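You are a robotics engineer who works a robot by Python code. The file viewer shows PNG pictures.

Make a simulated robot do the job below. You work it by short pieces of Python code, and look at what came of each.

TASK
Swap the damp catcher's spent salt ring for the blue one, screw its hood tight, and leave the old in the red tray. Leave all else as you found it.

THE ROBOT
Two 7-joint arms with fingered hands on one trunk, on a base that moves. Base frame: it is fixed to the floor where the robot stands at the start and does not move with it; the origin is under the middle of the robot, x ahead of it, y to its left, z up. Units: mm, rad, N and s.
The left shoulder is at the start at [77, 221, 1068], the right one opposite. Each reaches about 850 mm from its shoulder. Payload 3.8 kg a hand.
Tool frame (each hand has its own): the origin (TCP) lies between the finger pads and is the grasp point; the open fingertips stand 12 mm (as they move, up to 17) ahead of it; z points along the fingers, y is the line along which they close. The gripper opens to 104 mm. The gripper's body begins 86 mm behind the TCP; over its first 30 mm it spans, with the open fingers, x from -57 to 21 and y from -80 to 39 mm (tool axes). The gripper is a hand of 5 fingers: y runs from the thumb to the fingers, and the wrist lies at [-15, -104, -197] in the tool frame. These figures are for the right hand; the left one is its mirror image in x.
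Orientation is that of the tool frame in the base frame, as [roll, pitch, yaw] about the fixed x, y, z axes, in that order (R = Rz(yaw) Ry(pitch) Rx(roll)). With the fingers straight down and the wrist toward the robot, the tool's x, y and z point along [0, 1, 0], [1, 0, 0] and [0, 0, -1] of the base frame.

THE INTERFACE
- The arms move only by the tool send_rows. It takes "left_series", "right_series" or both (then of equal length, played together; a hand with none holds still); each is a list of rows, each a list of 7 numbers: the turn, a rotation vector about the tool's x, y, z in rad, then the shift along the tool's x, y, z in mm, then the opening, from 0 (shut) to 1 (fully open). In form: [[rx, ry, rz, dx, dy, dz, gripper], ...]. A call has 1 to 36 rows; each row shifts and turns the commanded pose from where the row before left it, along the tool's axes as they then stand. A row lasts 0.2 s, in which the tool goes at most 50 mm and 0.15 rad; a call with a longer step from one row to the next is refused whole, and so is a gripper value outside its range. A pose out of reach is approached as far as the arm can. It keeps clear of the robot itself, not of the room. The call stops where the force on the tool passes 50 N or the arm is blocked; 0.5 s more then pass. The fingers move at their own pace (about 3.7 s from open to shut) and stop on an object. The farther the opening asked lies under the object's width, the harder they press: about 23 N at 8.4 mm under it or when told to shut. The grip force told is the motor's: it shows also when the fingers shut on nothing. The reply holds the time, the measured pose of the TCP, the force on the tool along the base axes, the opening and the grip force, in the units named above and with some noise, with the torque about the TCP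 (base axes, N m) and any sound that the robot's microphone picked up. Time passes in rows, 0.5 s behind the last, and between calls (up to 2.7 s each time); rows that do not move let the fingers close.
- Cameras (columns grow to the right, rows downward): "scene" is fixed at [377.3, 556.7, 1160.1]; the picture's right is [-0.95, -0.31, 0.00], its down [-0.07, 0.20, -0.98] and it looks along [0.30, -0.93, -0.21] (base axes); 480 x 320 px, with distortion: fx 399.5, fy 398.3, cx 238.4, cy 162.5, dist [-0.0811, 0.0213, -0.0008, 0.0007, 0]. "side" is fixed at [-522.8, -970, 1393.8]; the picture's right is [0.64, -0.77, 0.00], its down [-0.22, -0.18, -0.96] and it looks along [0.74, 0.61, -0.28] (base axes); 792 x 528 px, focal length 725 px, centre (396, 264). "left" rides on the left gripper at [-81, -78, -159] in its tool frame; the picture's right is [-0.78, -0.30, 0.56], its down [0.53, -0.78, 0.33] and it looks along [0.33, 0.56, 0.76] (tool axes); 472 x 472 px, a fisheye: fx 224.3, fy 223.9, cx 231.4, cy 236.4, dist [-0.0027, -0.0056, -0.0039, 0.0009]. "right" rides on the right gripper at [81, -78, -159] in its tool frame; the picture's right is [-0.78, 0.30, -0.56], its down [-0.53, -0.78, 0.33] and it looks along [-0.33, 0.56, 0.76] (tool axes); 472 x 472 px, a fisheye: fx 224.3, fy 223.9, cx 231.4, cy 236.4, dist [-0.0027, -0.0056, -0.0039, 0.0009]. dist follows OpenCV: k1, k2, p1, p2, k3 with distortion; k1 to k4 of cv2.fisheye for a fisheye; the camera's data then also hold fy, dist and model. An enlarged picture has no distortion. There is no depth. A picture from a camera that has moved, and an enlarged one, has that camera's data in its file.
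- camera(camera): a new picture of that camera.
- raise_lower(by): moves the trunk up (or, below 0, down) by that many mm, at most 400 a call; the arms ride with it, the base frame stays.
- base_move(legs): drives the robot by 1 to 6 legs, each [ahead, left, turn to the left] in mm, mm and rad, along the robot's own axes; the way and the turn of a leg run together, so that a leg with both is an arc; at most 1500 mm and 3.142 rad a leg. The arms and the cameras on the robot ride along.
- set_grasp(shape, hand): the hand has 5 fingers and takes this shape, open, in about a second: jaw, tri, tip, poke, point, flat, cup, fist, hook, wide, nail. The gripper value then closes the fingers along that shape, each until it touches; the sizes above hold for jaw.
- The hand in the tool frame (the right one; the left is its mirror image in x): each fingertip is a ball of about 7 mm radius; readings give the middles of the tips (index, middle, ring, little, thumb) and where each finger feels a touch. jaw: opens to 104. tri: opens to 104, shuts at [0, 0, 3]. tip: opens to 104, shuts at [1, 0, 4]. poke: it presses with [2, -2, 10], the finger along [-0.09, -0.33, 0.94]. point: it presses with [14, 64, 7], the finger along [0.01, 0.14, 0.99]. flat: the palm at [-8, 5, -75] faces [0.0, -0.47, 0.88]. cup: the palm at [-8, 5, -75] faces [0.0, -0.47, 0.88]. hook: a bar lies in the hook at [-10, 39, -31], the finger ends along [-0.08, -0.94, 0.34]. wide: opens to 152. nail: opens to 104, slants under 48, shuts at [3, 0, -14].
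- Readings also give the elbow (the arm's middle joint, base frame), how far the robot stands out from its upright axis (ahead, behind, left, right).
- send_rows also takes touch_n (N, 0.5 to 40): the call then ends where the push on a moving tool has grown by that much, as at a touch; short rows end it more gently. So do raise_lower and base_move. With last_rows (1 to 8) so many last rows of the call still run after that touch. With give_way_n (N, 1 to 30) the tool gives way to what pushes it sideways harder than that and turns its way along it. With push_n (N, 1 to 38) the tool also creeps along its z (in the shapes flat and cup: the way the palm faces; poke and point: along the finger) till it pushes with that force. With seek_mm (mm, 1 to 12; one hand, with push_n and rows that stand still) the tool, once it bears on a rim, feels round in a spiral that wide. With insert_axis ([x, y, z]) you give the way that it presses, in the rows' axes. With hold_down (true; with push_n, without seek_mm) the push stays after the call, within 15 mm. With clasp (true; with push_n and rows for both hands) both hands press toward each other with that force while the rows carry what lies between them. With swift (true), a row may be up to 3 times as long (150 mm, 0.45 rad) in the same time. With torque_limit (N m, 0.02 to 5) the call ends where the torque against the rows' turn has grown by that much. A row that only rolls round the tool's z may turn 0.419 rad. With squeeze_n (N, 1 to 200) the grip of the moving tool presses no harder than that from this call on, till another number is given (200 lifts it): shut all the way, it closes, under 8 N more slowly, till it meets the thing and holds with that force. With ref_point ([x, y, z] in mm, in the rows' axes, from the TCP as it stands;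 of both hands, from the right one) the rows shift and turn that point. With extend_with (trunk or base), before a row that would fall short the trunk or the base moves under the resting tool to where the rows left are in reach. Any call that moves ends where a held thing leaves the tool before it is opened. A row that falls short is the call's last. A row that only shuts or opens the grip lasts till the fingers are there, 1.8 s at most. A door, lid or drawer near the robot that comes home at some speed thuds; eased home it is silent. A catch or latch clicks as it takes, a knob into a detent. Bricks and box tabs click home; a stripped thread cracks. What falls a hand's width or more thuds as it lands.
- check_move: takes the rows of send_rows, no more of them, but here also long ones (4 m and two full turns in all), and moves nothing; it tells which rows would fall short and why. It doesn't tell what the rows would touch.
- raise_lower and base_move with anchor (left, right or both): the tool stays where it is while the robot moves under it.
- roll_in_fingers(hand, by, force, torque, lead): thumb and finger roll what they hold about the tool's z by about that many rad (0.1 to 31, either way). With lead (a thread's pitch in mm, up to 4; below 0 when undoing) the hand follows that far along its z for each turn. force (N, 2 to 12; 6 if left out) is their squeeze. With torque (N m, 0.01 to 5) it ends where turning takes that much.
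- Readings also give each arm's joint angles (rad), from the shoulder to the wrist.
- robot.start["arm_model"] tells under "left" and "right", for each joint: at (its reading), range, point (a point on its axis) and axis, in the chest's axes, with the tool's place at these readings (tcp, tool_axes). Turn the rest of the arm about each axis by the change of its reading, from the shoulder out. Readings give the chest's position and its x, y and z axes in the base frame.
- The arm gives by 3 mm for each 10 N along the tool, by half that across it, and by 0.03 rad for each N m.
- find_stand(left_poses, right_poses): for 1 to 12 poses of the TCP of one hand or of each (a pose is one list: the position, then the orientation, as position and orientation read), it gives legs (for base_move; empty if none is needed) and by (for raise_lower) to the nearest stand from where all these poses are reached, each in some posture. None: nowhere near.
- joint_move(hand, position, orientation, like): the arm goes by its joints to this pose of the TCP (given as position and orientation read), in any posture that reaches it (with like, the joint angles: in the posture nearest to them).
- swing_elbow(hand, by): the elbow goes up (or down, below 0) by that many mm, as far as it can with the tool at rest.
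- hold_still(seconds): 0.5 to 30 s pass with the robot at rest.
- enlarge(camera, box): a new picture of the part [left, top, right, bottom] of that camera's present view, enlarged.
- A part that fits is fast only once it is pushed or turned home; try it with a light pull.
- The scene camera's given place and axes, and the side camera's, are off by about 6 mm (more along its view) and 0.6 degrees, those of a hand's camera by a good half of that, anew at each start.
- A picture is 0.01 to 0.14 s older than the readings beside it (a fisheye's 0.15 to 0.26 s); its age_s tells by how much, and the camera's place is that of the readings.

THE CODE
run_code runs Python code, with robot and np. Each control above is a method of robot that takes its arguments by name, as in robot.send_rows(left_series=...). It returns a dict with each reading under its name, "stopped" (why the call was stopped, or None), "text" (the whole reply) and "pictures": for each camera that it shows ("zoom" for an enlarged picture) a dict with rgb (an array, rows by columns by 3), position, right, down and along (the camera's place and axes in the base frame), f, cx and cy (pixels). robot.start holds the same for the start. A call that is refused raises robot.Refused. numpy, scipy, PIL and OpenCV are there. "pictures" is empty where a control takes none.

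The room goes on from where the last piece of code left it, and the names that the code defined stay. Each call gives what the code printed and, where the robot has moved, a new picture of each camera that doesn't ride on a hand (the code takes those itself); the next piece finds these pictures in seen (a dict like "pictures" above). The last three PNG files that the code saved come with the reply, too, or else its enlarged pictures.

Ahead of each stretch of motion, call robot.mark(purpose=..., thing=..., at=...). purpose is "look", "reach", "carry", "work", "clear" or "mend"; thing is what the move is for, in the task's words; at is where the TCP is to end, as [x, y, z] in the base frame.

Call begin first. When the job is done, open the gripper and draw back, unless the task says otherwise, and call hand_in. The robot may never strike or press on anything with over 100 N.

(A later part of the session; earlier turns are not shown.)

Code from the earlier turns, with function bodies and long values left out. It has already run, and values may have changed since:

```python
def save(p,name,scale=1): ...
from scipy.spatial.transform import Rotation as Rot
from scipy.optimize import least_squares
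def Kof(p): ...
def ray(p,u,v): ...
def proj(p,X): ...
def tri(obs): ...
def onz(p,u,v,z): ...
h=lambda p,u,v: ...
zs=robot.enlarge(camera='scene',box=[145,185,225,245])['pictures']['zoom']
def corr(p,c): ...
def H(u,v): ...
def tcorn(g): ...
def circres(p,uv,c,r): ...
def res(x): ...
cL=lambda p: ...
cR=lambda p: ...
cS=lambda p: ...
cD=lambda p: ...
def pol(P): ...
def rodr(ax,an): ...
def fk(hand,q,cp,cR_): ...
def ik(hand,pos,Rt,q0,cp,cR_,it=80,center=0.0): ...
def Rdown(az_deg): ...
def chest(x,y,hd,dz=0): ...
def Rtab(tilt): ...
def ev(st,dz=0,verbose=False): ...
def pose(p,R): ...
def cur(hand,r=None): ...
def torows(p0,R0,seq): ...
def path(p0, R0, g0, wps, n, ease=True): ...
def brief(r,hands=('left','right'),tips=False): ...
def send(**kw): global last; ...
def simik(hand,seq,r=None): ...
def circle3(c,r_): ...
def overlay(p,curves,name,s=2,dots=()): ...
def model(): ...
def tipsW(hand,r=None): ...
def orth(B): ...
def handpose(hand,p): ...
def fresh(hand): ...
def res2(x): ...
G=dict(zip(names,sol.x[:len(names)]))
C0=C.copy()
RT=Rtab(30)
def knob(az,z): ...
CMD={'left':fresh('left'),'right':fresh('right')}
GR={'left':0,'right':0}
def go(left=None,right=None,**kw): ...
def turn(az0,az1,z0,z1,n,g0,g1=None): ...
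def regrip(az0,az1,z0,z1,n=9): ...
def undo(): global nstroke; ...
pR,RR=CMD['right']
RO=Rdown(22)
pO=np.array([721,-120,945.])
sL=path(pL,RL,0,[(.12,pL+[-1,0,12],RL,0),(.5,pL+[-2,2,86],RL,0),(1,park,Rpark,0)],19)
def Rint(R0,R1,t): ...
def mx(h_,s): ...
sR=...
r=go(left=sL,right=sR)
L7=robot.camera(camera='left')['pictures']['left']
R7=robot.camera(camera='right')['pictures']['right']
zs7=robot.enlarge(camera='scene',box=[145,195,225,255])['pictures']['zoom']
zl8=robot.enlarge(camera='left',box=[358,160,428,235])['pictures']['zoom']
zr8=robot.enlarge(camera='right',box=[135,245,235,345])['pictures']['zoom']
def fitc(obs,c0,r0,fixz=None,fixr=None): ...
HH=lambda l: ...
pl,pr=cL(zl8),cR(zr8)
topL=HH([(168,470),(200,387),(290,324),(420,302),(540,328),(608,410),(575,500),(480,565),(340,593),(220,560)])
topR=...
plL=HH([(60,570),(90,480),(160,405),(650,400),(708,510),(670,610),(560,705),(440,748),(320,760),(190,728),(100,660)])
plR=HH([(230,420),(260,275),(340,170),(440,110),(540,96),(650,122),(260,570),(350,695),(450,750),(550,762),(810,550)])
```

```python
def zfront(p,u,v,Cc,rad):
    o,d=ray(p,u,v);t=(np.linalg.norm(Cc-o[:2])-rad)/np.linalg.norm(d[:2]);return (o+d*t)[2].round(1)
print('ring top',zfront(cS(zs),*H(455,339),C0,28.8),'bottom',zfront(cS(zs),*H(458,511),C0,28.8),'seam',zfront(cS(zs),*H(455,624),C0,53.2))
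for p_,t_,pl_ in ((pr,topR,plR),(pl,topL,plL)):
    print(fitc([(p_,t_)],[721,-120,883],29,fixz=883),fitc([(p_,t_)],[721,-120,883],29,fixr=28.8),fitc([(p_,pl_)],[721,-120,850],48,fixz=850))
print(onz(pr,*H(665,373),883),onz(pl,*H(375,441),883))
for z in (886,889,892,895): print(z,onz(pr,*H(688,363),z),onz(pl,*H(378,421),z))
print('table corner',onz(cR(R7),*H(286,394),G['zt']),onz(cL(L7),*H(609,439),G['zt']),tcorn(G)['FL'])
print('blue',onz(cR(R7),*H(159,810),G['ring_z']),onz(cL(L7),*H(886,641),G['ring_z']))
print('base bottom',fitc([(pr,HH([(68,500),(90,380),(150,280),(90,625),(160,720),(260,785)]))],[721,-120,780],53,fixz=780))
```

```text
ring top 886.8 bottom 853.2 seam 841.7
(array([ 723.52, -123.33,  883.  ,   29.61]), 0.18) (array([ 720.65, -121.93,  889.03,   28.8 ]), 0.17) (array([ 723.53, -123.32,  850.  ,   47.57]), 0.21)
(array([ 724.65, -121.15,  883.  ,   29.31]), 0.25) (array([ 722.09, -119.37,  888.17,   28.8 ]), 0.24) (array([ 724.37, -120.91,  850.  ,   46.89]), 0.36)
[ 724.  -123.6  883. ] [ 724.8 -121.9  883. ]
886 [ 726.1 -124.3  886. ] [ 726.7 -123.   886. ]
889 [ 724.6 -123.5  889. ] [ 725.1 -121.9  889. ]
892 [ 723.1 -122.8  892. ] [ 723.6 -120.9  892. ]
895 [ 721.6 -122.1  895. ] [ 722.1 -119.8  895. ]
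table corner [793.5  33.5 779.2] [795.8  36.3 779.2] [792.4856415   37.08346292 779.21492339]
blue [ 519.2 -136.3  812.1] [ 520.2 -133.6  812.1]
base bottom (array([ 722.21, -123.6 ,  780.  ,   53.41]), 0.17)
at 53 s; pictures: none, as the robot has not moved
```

```python
ph,Rh=handpose('right',zr8);print(Rh.T@(np.array([721.8,-122.5,886.5])-ph),Rh[:,2], RO@(Rh.T@(np.array([721.8,-122.5,886.5])-ph))+pO)
pG=np.array([721.3,-121.2,876.])
robot.mark(purpose='reach',thing='spent salt ring',at=[float(v) for v in pG])
s=path(*CMD['right'],.78,[(.4,pG+[0,0,40],RO,.75),(1,pG,RO,.70)],8)+[(pG,RO,0)]
r=go(right=s,squeeze_n=10);brief(r,['right'],tips=True)
zr9=robot.enlarge(camera='right',box=[130,190,300,360])['pictures']['zoom'];save(zr9,'r.png',2)
```

```text
[-2.382225   -0.10127641 58.82408824] [ 0.00247974 -0.00551477 -0.99998172] [ 721.79849534 -122.24669937  886.17591176]
t 57.1 stopped: None
  right [ 721.6 -120.7  876.8] az 22.1 z [ 0.    -0.004 -1.   ] F [0.1, 0.0, -0.4] T [0.01, 0.0, 0.02] w 50.5 gf 9.5 elb [358.5, -309.9, 953.7] a,b 253 400
   tips [[8.9, 32.6, 3.5], [-9.5, 31.7, 4.1], [-25.3, -7.3, -62.6], [-35.9, -7.1, -68.9], [0.2, -34.7, 3.3]] q [1.293, 0.485, -0.85, 1.59, 0.979, -1.356, 0.15]
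   left_touch : [[-8.4, 21.0, 5.1], [8.0, 21.6, 5.0], None, None, [0.3, -22.3, 3.2]]
   right_touch : [[8.3, 27.0, 3.8], [-7.2, 27.5, 3.9], None, None, [0.9, -29.9, 3.5]]
   right joints allow a turn about the tool's z of : [2.443, -1.396]
at 57 s; pictures: scene, side, r.png
```

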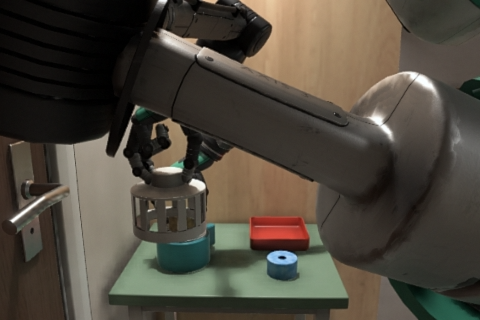

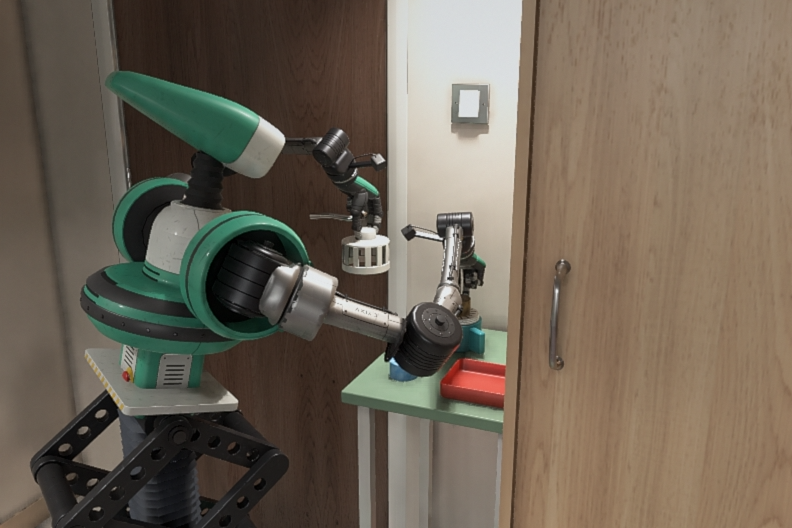

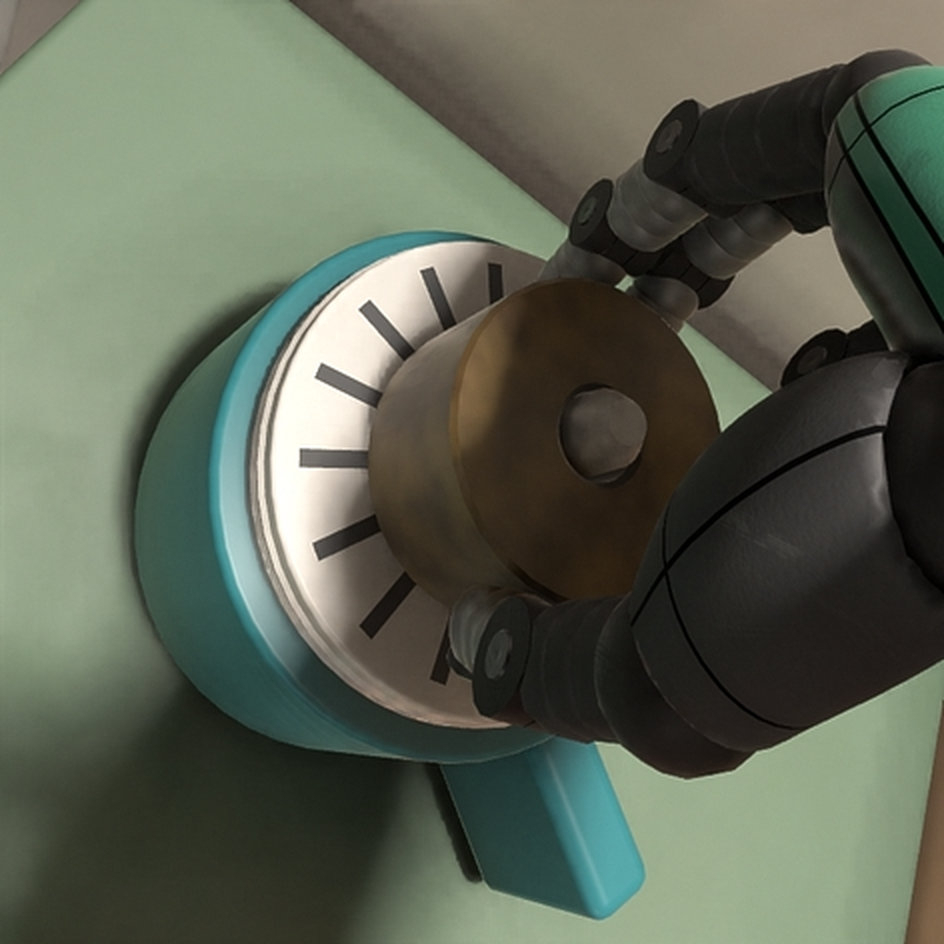

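```python
pr=cR(zr9);ph,Rh=handpose('right',zr9)
c_,e=fitc([(pr,HH([(450,430),(465,350),(510,297),(570,279),(630,295),(690,353),(718,415),(470,510),(520,572),(560,597)]))],[721,-120,883],29,fixr=28.8)
OLD_T=Rh.T@(c_[:3]-ph);print(c_,e,OLD_T)
pP=pG+RO[:,1]*0.7
robot.mark(purpose='carry',thing='spent salt ring',at=[560,-286,806])
s=path(*CMD['right'],0,[(.15,pP+[0,0,5],RO,0),(1,pP+[0,0,58],RO,0)],8)
r=go(right=s);brief(r,['right'])
zr10=robot.enlarge(camera='right',box=[130,190,300,360])['pictures']['zoom'];save(zr10,'r.png',2)
zl10=robot.enlarge(camera='left',box=[340,120,440,250])['pictures']['zoom'];save(zl10,'l.png',2)
RTr=Rdown(5);pT=np.array([560,-286,806.])
sT=path(*CMD['right'],0,[(.35,np.array([665,-182,932]),Rdown(16),0),(.72,np.array([574,-272,882]),Rdown(7),0),(1,pT+[0,0,10],RTr,0)],14)
simik('right',sT[1::2]);print(mx('right',sT))
```

```text
[ 720.55 -122.32  885.47   28.8 ] 0.2 [-0.70489754  0.30150835 -9.21505647]
t 59.1 stopped: None
  right [ 721.2 -119.3  935.7] az 22.1 z [ 0.    -0.004 -1.   ] F [-0.4, 0.4, -0.5] T [0.0, 0.02, 0.03] w 50.4 gf 10.0 elb [368.2, -307.3, 982.6] a,b 263 401
   left_touch : [[-7.3, 20.8, 4.8], [8.1, 20.7, 5.0], None, None, [0.5, -22.1, 2.4]]
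   right_touch : [[8.1, 26.3, 3.2], [-6.7, 26.9, 4.2], None, None, [0.3, -29.0, 2.9]]
   right joints allow a turn about the tool's z of : [2.443, -1.396]
[ 710. -135.  934.] 0 [ 1.38  0.51 -0.81  1.62  1.04 -1.46  0.19] elb [ 359. -320.  978.] 251 411 wr 537 356
[ 687. -159.  933.] 0 [ 1.33  0.61 -0.77  1.73  1.06 -1.47  0.22] elb [ 336. -340.  973.] 223 423 wr 507 369
[ 652. -196.  930.] 0 [ 1.25  0.76 -0.7   1.87  1.09 -1.48  0.27] elb [ 297. -367.  969.] 177 438 wr 462 387
[ 598. -249.  905.] 0 [ 1.05  1.02 -0.58  2.04  1.15 -1.38  0.31] elb [ 219. -401.  973.] 94 447 wr 395 413
[ 570. -276.  873.] 0 [ 0.87  1.19 -0.52  2.11  1.17 -1.23  0.34] elb [ 169. -412.  986.] 43 444 wr 361 425
[ 562. -284.  840.] 0 [ 0.76  1.25 -0.53  2.13  1.13 -1.12  0.36] elb [ 151. -414.  991.] 24 440 wr 350 428
[ 560. -286.  816.] 0 [ 0.71  1.26 -0.55  2.12  1.09 -1.06  0.37] elb [ 145. -413.  989.] 20 438 wr 348 429
(np.float64(0.045), np.float64(40.6))
at 59 s; pictures: scene, side, r.png, l.png
```

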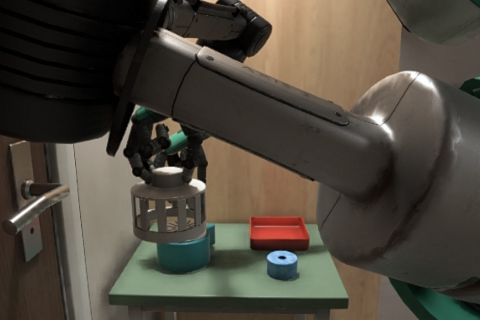

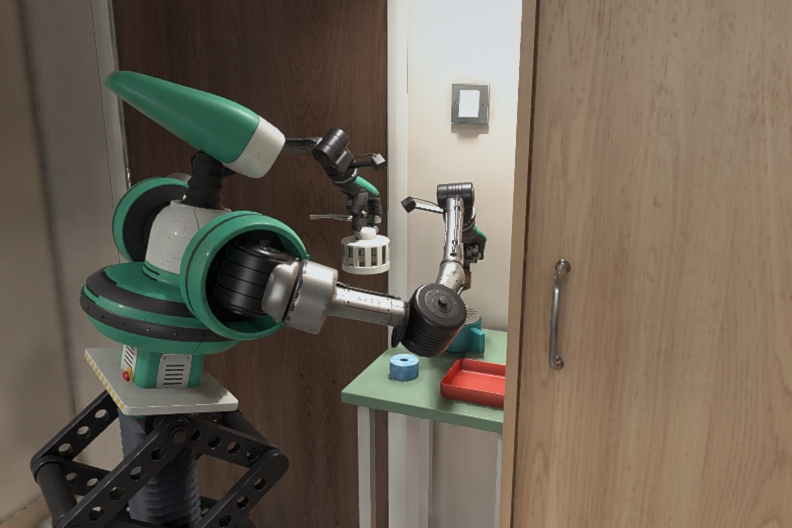

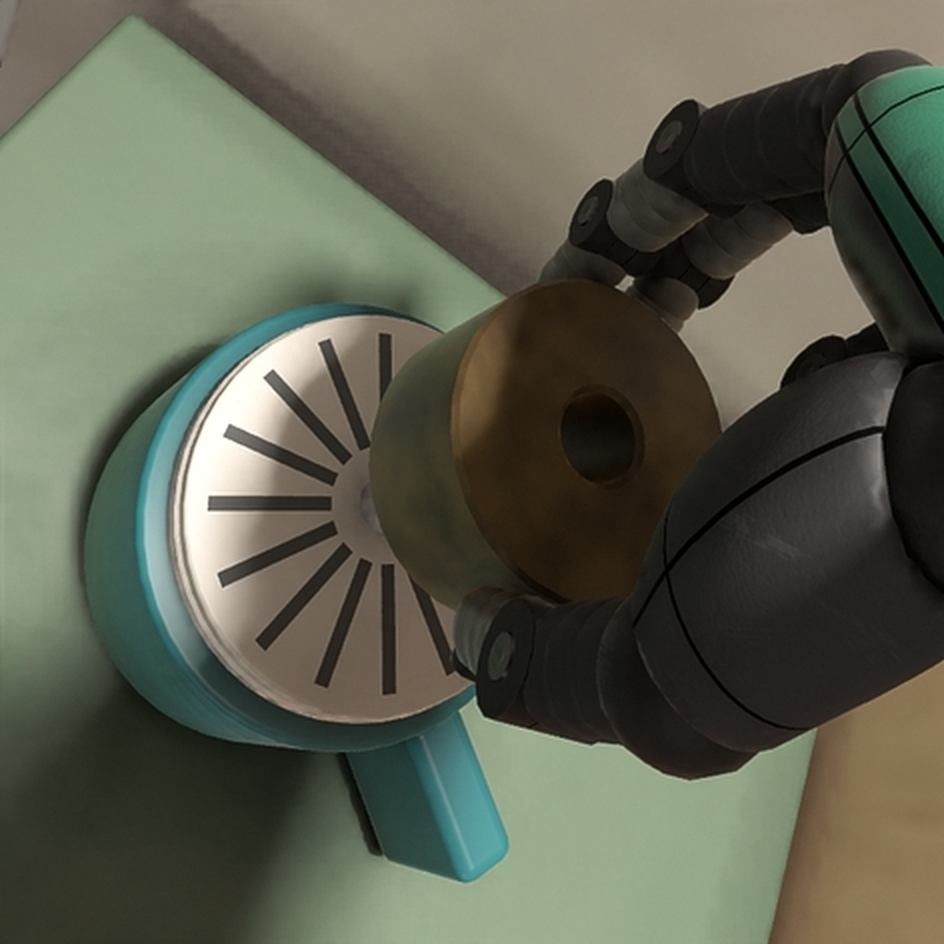

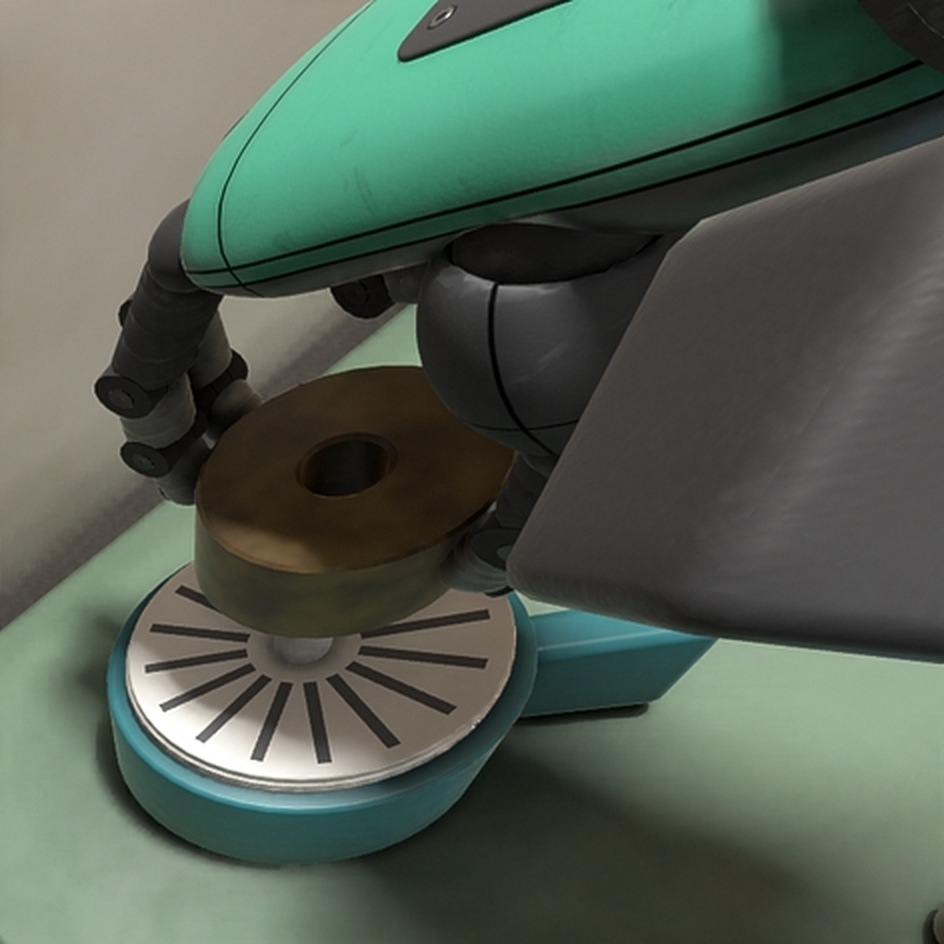

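```python
r=go(right=sT);brief(r,['right'])
def touchdown(hand,dz,n,touch=2.5,**kw):
    p,R=CMD[hand];g=GR[hand]
    r=go(**{hand:[(p-[0,0,dz*(i+1)/n],R,g) for i in range(n)]},touch_n=touch,**kw)
    if r['stopped']:
        zm=(fresh(hand)[0][2]+r[hand+'_position'][2])/2
        CMD[hand]=(np.r_[p[:2],zm-0.3*max(0,r[hand+'_ft_force'][2])-0.6],R)
    return r
if not r['stopped']:
    r=touchdown('right',14,7);brief(r,['right'])
R11=robot.camera(camera='right')['pictures']['right'];save(R11,'r.png',2)
zl11=robot.enlarge(camera='left',box=[358,160,428,235])['pictures']['zoom'];save(zl11,'l.png',2)
```

```text
t 62.3 stopped: None
  right [ 559.9 -288.5  818.8] az 5.5 z [-0.003 -0.006 -1.   ] F [0.6, 0.7, 0.3] T [0.0, 0.0, 0.03] w 49.9 gf 10.0 elb [144.8, -412.4, 992.8] a,b 19 437
   left_touch : [[-7.1, 21.1, 4.3], [6.2, 21.1, 5.6], None, None, [-1.3, -22.8, 3.9]]
   right_touch : [[7.3, 27.4, 4.1], [-7.5, 27.1, 3.4], None, None, [0.1, -29.5, 3.0]]
   right joints allow a turn about the tool's z of : [2.443, -3.316]
t 64.4 stopped: stopped in row 7 (right hand): the force on the tool changed by as much as was asked; the commanded pose now lies on the row's line, as far along as the tool got
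  right [ 560.7 -287.2  806.6] az 5.5 z [-0.004 -0.006 -1.   ] F [-0.3, -0.1, 0.1] T [-0.02, 0.03, 0.01] w 49.9 gf 10.1 elb [144.6, -412.4, 987.9] a,b 19 437
   left_touch : [[-6.2, 20.5, 4.6], [6.7, 21.0, 5.0], None, None, [-1.3, -22.4, 3.5]]
   right_touch : [[7.4, 27.5, 4.2], [-6.6, 27.1, 3.9], None, None, [0.4, -28.5, 3.9]]
   right joints allow a turn about the tool's z of : [2.443, -3.316]
   stopped in row 7 (right hand) : the force on the tool changed by as much as was asked; the commanded pose now lies on the row's line, as far along as the tool got
at 64 s; pictures: scene, side, r.png, l.png
```

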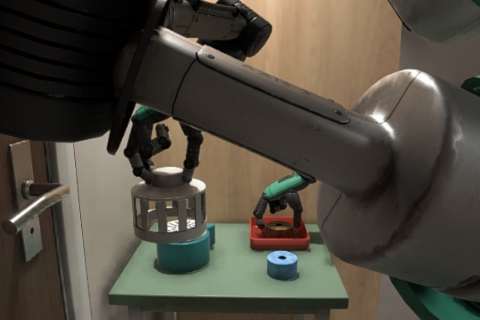

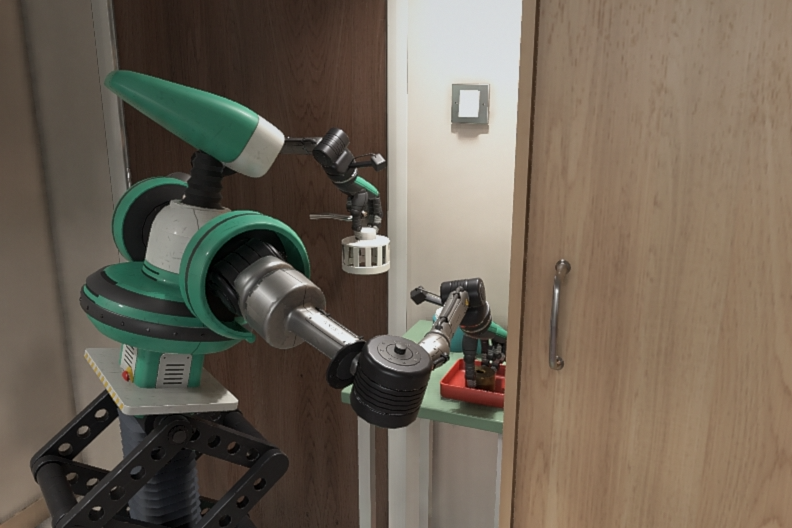

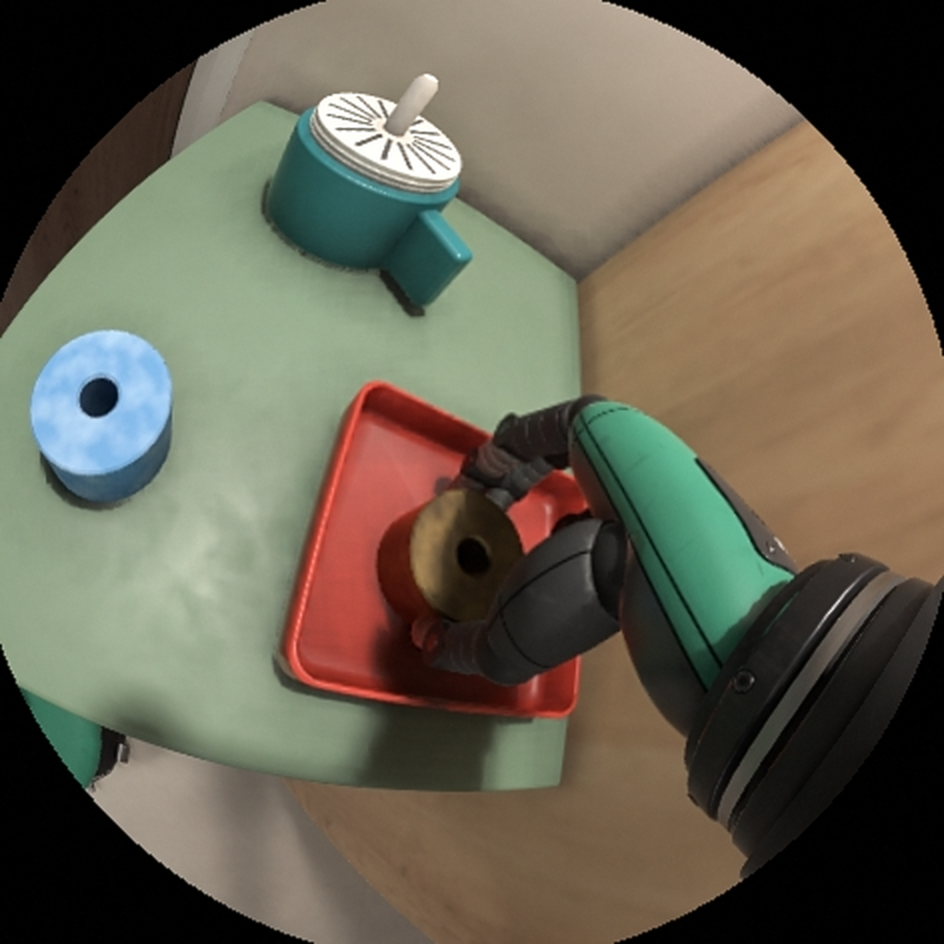

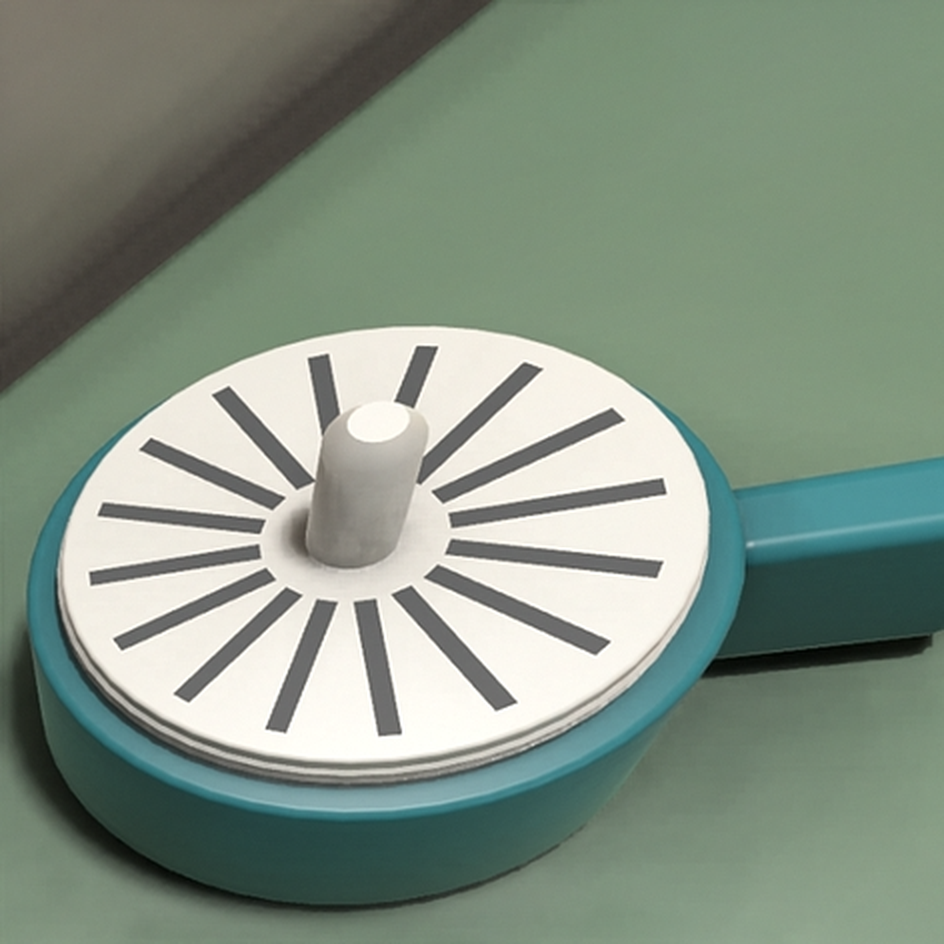

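```python
print(CMD['right'][0],fresh('right')[0])
CMD['right']=(CMD['right'][0]+[0,0,.6],CMD['right'][1])
print('blue',onz(cR(R11),*H(99,395),812.5),fitc([(cR(R11),HH([(31,410),(55,355),(110,330),(155,348),(173,392),(155,440),(95,474),(50,455)]))],[518,-134,812],28.8,fixz=812.5))
print('post tip',tri([(cR(R11),*H(428,79)),(cL(zl11),*H(379,421))]))
pB=np.array([518.6,-134.3,802.]);RB=Rdown(18)
p,R=CMD['right']
sB=[(p,R,.70)]+path(p,R,.70,[(.2,p+[0,0,32],R,.74),(.33,p+[-8,28,50],Rdown(8),.77),(.64,pB+[3,-10,50],Rdown(17),.78),(.78,pB+[0,0,30],RB,.76),(1,pB,RB,.70)],17)+[(pB,RB,0)]
print(mx('right',sB),robot.check_move(right_series=torows(p,R,sB))['text']);simik('right',sB[2::3])
```

```text
[ 560.         -286.          805.50391118] [ 559.15912329 -287.11360574  805.66782236]
blue [ 518.  -134.4  812.5] (array([ 518.12, -134.92,  812.5 ,   28.59]), 0.21)
post tip (array([ 722.7, -120. ,  892.8]), [0.5, 0.5])
(np.float64(0.046), np.float64(34.9)) every row is in reach
right fingertips at the last pose, as now bent (base frame): [[545.0, -117.0, 798.0], [550.0, -134.0, 798.0], [522.0, -160.0, 868.0], [525.0, -172.0, 873.0], [486.0, -146.0, 799.0]]
[ 560. -286.  818.] 0 [ 0.72  1.26 -0.55  2.12  1.09 -1.06  0.37] elb [ 146. -414.  989.] 20 438 wr 348 429
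[ 559. -281.  846.] 0 [ 0.77  1.26 -0.52  2.14  1.14 -1.13  0.37] elb [ 149. -415.  994.] 22 441 wr 348 425
[ 538. -206.  855.] 0 [ 0.81  1.19 -0.56  2.31  1.09 -1.23  0.44] elb [ 166. -410.  979.] 40 441 wr 350 360
[ 520. -139.  848.] 0 [ 0.84  1.05 -0.66  2.42  0.97 -1.32  0.51] elb [ 192. -397.  951.] 68 436 wr 353 300
[ 519. -134.  818.] 0 [ 0.78  1.05 -0.71  2.41  0.89 -1.26  0.51] elb [ 184. -395.  943.] 62 431 wr 353 296
[ 519. -134.  802.] 0 [ 0.74  1.06 -0.73  2.39  0.85 -1.22  0.51] elb [ 180. -394.  940.] 58 429 wr 353 296
at 64 s; pictures: scene, side
```

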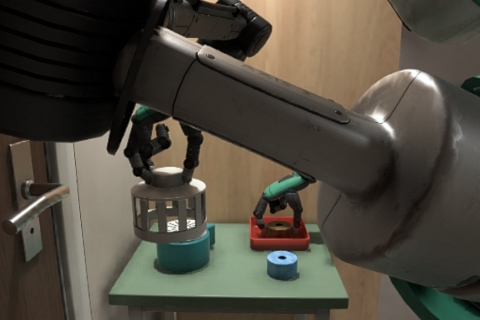

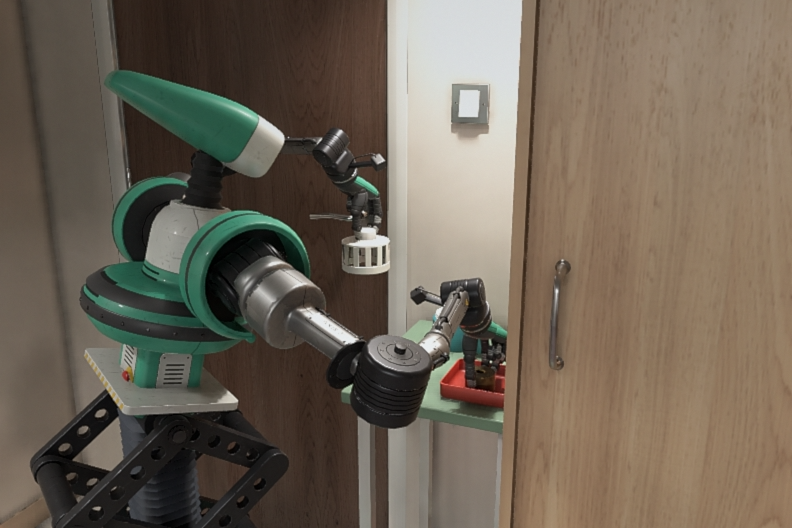

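```python
robot.mark(purpose='reach',thing='blue salt ring',at=[float(v) for v in pB])
r=go(right=sB,squeeze_n=10);brief(r,['right'],tips=True)
zr12=robot.enlarge(camera='right',box=[130,190,300,360])['pictures']['zoom'];save(zr12,'r.png',2)
```

```text
t 71.1 stopped: None
  right [ 517.9 -135.3  802.7] az 18.1 z [-0.001 -0.005 -1.   ] F [-0.7, 0.7, 0.1] T [-0.04, -0.03, 0.01] w 49.8 gf 9.9 elb [177.9, -391.2, 940.1] a,b 57 426
   tips [[8.9, 32.6, 3.5], [-7.9, 31.3, 3.9], [-25.0, -7.4, -61.3], [-36.4, -7.1, -67.4], [0.2, -34.7, 3.3]] q [0.731, 1.059, -0.712, 2.395, 0.853, -1.218, 0.496]
   left_touch : [[-7.0, 21.0, 5.2], [7.2, 20.9, 4.6], None, None, [-1.2, -22.7, 3.9]]
   right_touch : [[7.8, 26.9, 3.8], [-8.4, 25.7, 4.1], None, None, [1.3, -29.0, 2.5]]
   right joints allow a turn about the tool's z of : [1.047, -3.665]
at 71 s; pictures: scene, side, r.png
```

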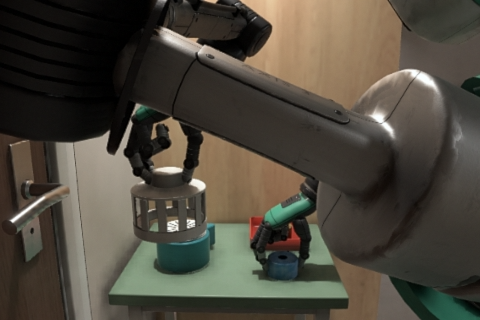

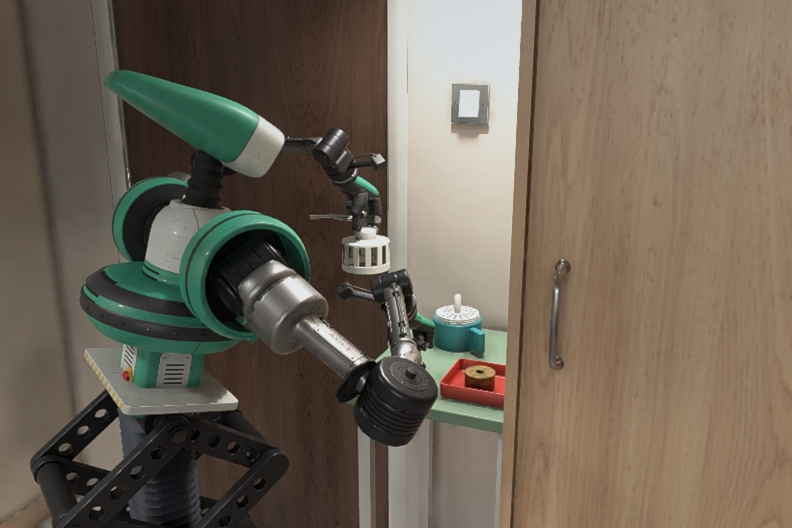

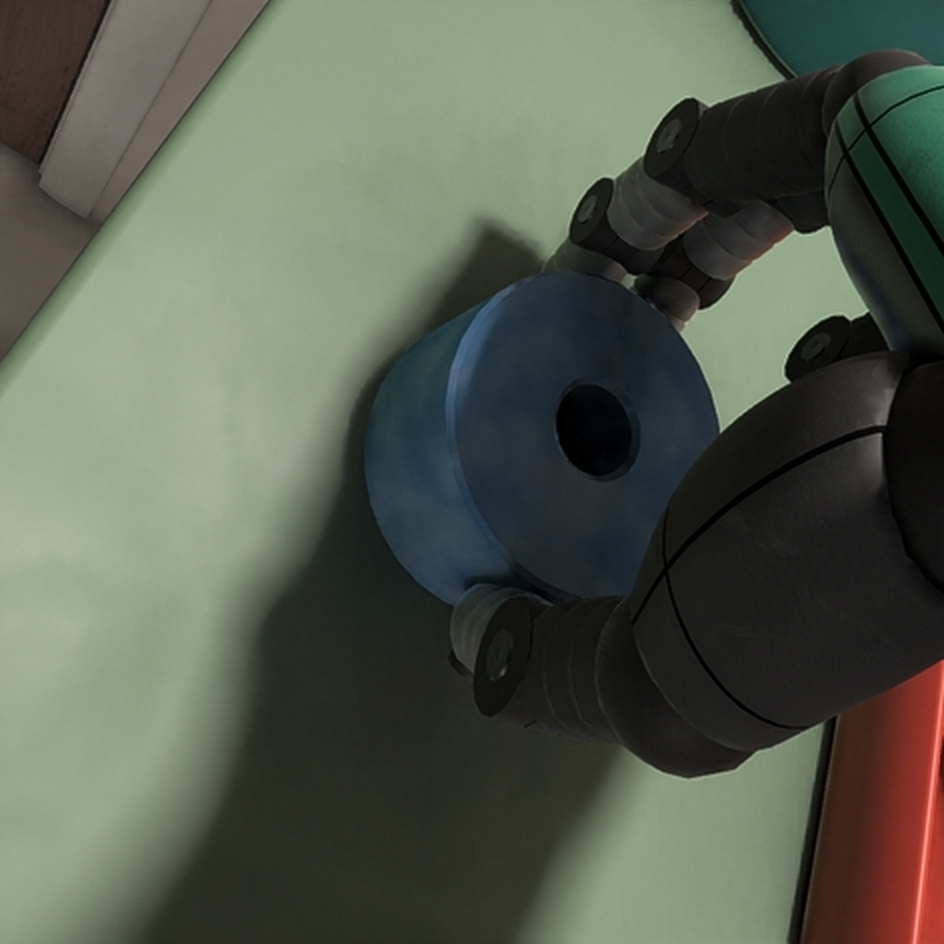

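```python
pN=pP+RO@np.array([-1.0,-0.3,0])
robot.mark(purpose='carry',thing='blue salt ring',at=[float(v) for v in pN])
p,R=CMD['right']
s=path(p,R,0,[(.17,p+[2,0,30],R,0),(.47,np.array([570,-131,902]),Rdown(20),0),(.78,np.array([675,-124,932]),RO,0),(1,pN+[0,0,48],RO,0)],15)
print(mx('right',s))
r=go(right=s);brief(r,['right'])
zr13=robot.enlarge(camera='right',box=[130,190,300,360])['pictures']['zoom'];save(zr13,'r.png',2)
zl13=robot.enlarge(camera='left',box=[340,120,440,250])['pictures']['zoom'];save(zl13,'l.png',2)
print(CMD['right'][0],fresh('right')[0])
```

```text
(np.float64(0.013), np.float64(33.5))
t 74.5 stopped: None
  right [ 721.8 -121.5  924.1] az 22.4 z [-0.002 -0.004 -1.   ] F [1.3, 0.0, -1.3] T [0.01, -0.01, 0.03] w 49.9 gf 9.9 elb [368.3, -309.9, 974.0] a,b 263 403
   left_touch : [[-8.0, 20.8, 4.4], [8.8, 20.0, 4.8], None, None, [-0.5, -21.8, 4.5]]
   right_touch : [[7.2, 27.1, 4.4], [-7.8, 25.9, 4.0], None, None, [1.4, -29.2, 2.7]]
   right joints allow a turn about the tool's z of : [2.443, -1.396]
[ 722.04548014 -121.97734122  924.        ] [ 720.61828514 -120.32301478  923.29617203]
at 74 s; pictures: scene, side, r.png, l.png
```

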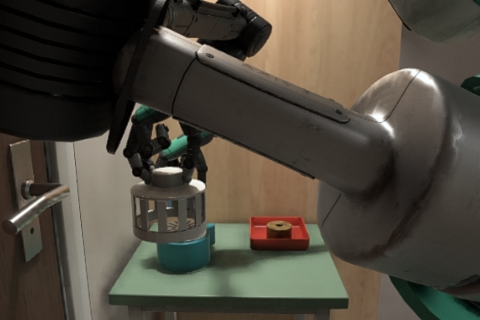

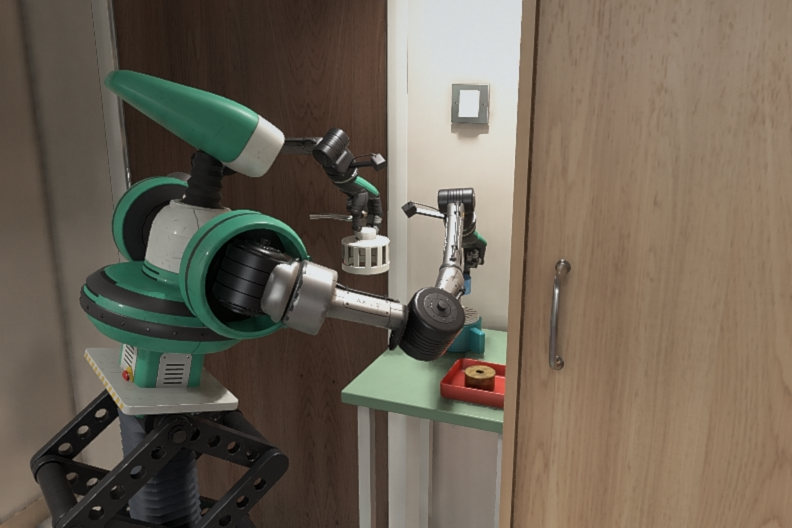

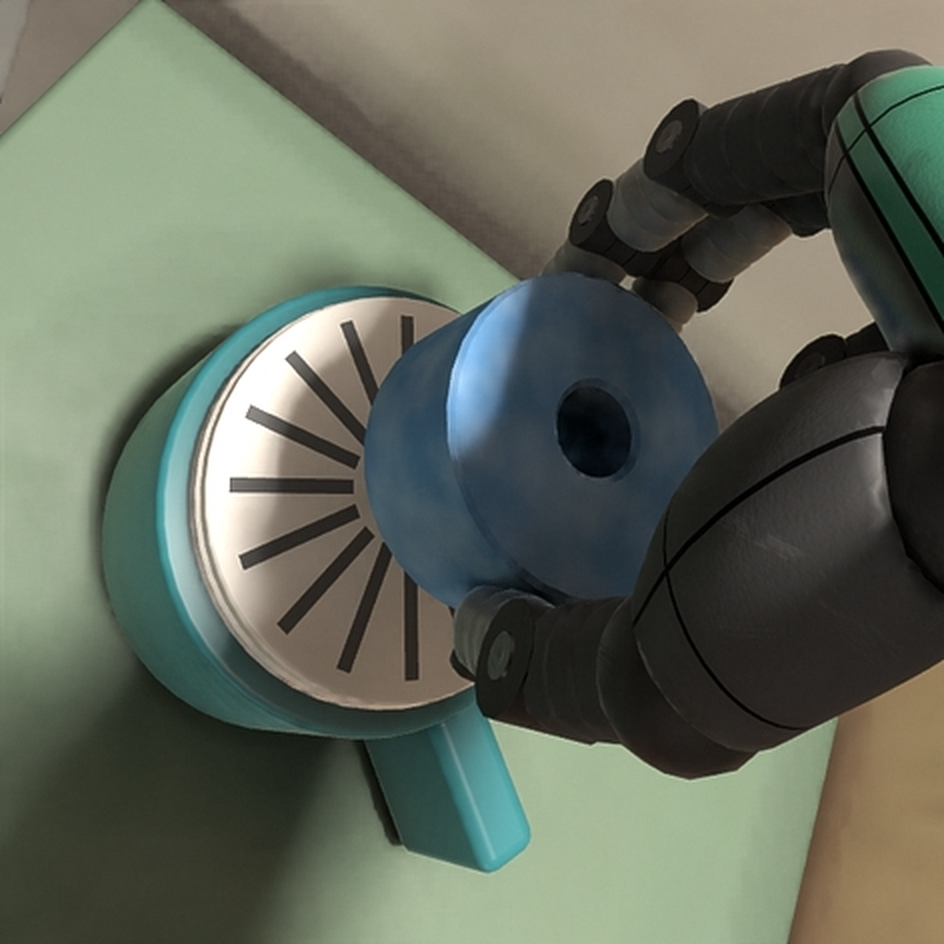

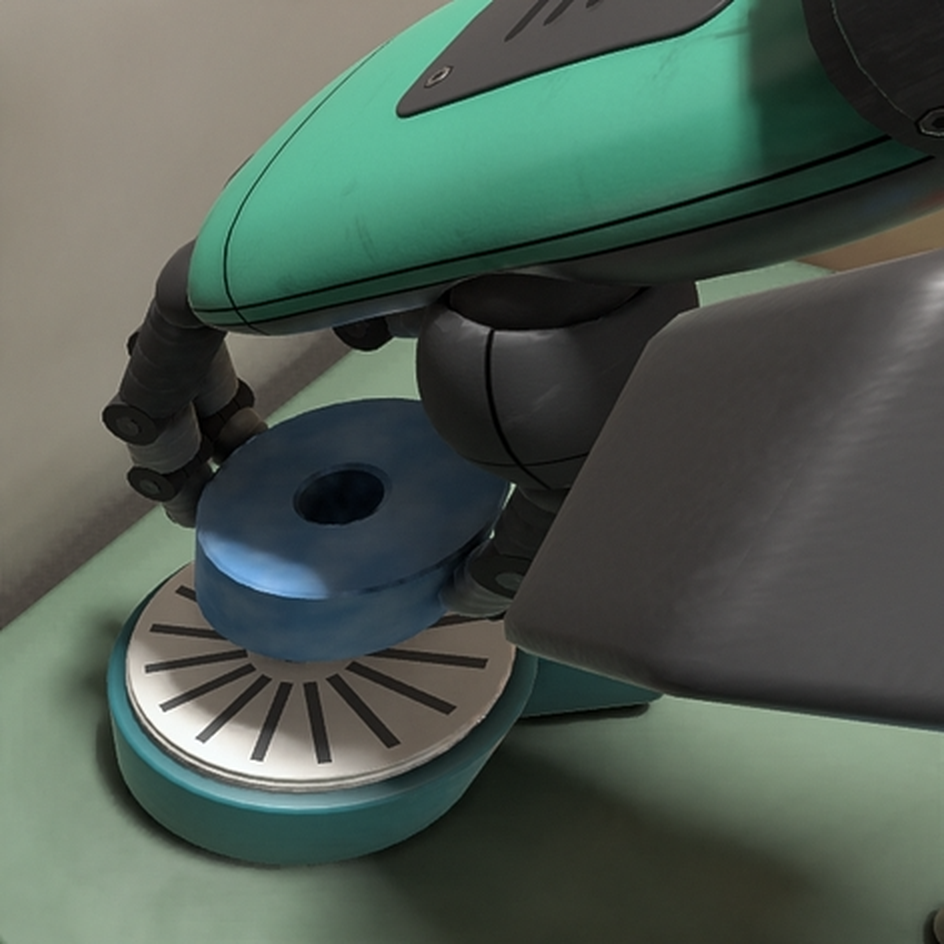

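```python
r=touchdown('right',52,16,touch=4);brief(r,['right'])
zr14=robot.enlarge(camera='right',box=[130,190,300,360])['pictures']['zoom'];save(zr14,'r.png',2)
print(CMD['right'][0],fresh('right')[0])
```

```text
t 78.4 stopped: stopped in row 16 (right hand): the force on the tool changed by as much as was asked; the commanded pose now lies on the row's line, as far along as the tool got
  right [ 720.9 -122.2  876.3] az 22.2 z [-0.002 -0.002 -1.   ] F [-0.8, -0.7, -0.3] T [0.04, -0.03, 0.02] w 49.0 gf 10.3 elb [354.7, -307.4, 951.0] a,b 250 397
   left_touch : [[-6.7, 21.0, 5.3], [6.7, 21.1, 4.6], None, None, [0.2, -22.8, 3.3]]
   right_touch : [[8.3, 25.9, 3.3], [-8.1, 25.8, 3.9], None, None, [0.5, -29.0, 2.7]]
   right joints allow a turn about the tool's z of : [2.443, -1.396]
   stopped in row 16 (right hand) : the force on the tool changed by as much as was asked; the commanded pose now lies on the row's line, as far along as the tool got
[ 722.04548014 -121.97734122  875.22204452] [ 720.93709746 -122.06847737  875.34408905]
at 78 s; pictures: scene, side, r.png
```

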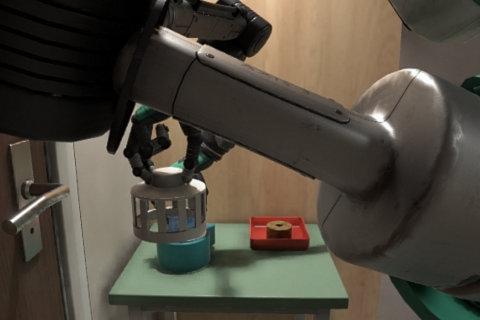

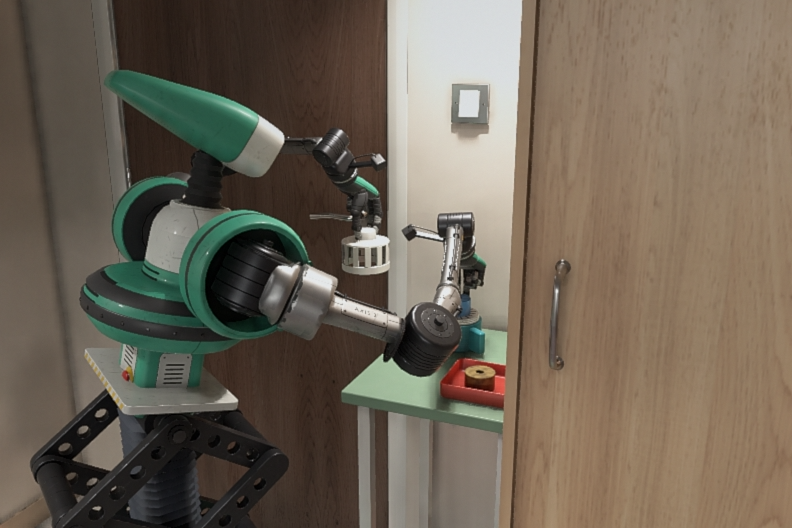

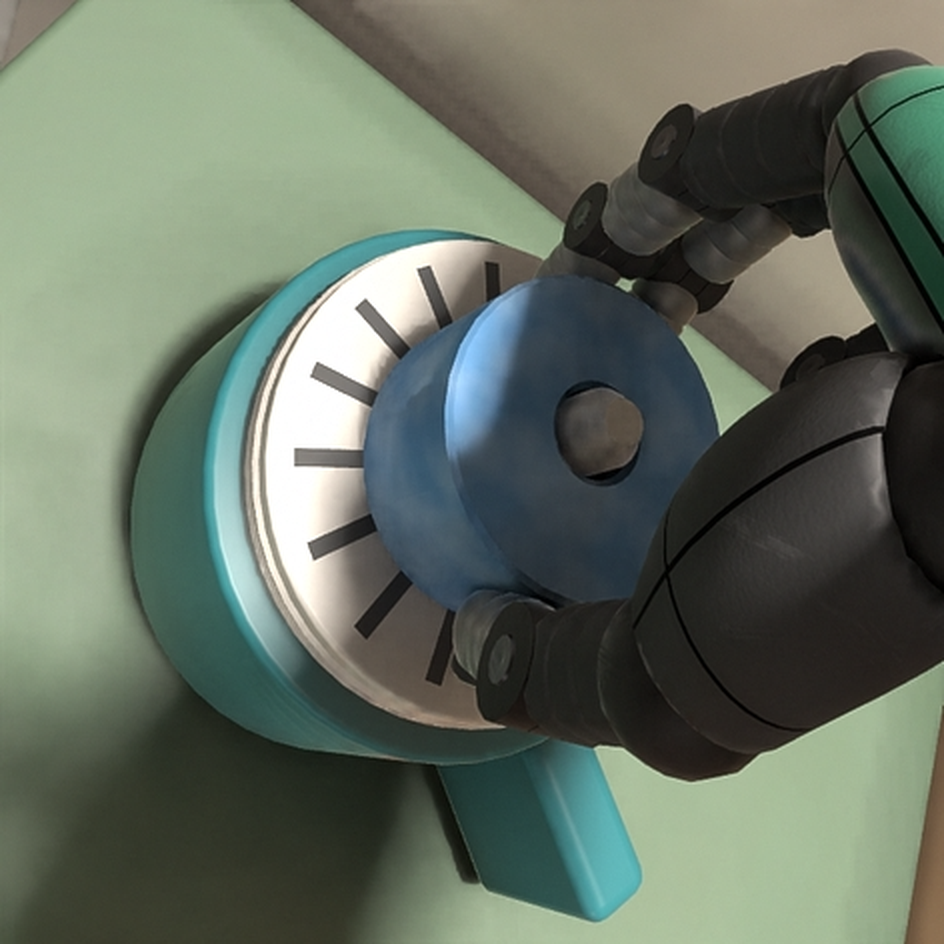

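```python
CMD['right']=(CMD['right'][0]+[0,0,.3],CMD['right'][1])
p,R=CMD['right'];ptab2=np.array([697.3,-192.3,816.5])
sR=[(p,R,.70)]*4+path(p,R,.70,[(.22,p+[0,-2,40],Rint(R,RT,.03),.72),(.48,np.array([703,-178,918]),Rint(R,RT,.52),.6),(.72,ptab2-RT[:,2]*50+[0,0,6],Rint(R,RT,.95),.45),(1,ptab2,RT,.3)],20)+[(ptab2,RT,0)]*5
C=np.array([720.4,-120.9])
p,R=CMD['left'];pk,Rk=knob(35,943)
sL=[(p,R,0)]*15+path(p,R,0,[(.45,pk+[-4,10,66],Rk,0),(.62,pk+[0,0,46],Rk,0),(1,pk,Rk,0)],21)
print(mx('right',sR),mx('left',sL),len(sR),len(sL))
robot.mark(purpose='carry',thing='hood',at=[float(v) for v in pk])
r=go(left=sL,right=sR,squeeze_n=200);brief(r,tips=True)
zs15=robot.enlarge(camera='scene',box=[145,189,225,249])['pictures']['zoom'];save(zs15,'s.png',2)
zr15=robot.enlarge(camera='right',box=[30,120,270,340])['pictures']['zoom'];save(zr15,'r.png',2)
zl15=robot.enlarge(camera='left',box=[190,200,350,360])['pictures']['zoom'];save(zl15,'l.png',2)
```

```text
(np.float64(0.134), np.float64(21.7)) (np.float64(0.061), np.float64(26.5)) 29 36
t 87.2 stopped: None
  left [ 722.2 -120.   943.4] az 35.0 z [ 0.001  0.006 -1.   ] F [0.7, -0.4, -0.7] T [-0.03, 0.0, 0.03] w 32.9 gf 23.1 elb [520.0, 145.4, 1127.0] a,b 540 11
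   tips [[-9.3, 25.2, 3.9], [9.5, 25.7, 4.1], [25.5, -5.6, -66.2], [36.7, -4.3, -70.4], [-0.2, -27.2, 3.6]] q [2.03, -0.168, -1.698, 0.89, 1.227, -1.803, 1.857]
  right [ 697.1 -192.5  816.1] az -18.5 z [ 0.155  0.47  -0.869] F [-0.1, -0.1, 0.5] T [0.03, 0.01, -0.07] w 9.2 gf 22.9 elb [254.3, -341.1, 890.8] a,b 145 400
   tips [[8.8, 12.0, 4.1], [-9.2, 11.4, 3.2], [-25.0, -5.5, -64.7], [-37.3, -5.1, -69.6], [0.2, -13.2, 3.3]] q [0.85, 0.689, -0.567, 1.772, 0.864, -1.105, 0.824]
   left_touch : [[-9.1, 21.4, 4.9], [7.7, 21.3, 5.5], None, None, [0.7, -21.9, 4.5]]
   right_touch : [[9.2, 7.6, 4.6], [-9.6, 8.1, 3.3], None, None, [-0.8, -8.5, 4.4]]
   left joints allow a turn about the tool's z of : [2.793, -0.175]
   right joints allow a turn about the tool's z of : [1.222, -2.094]
at 87 s; pictures: scene, side, s.png, r.png, l.png
```

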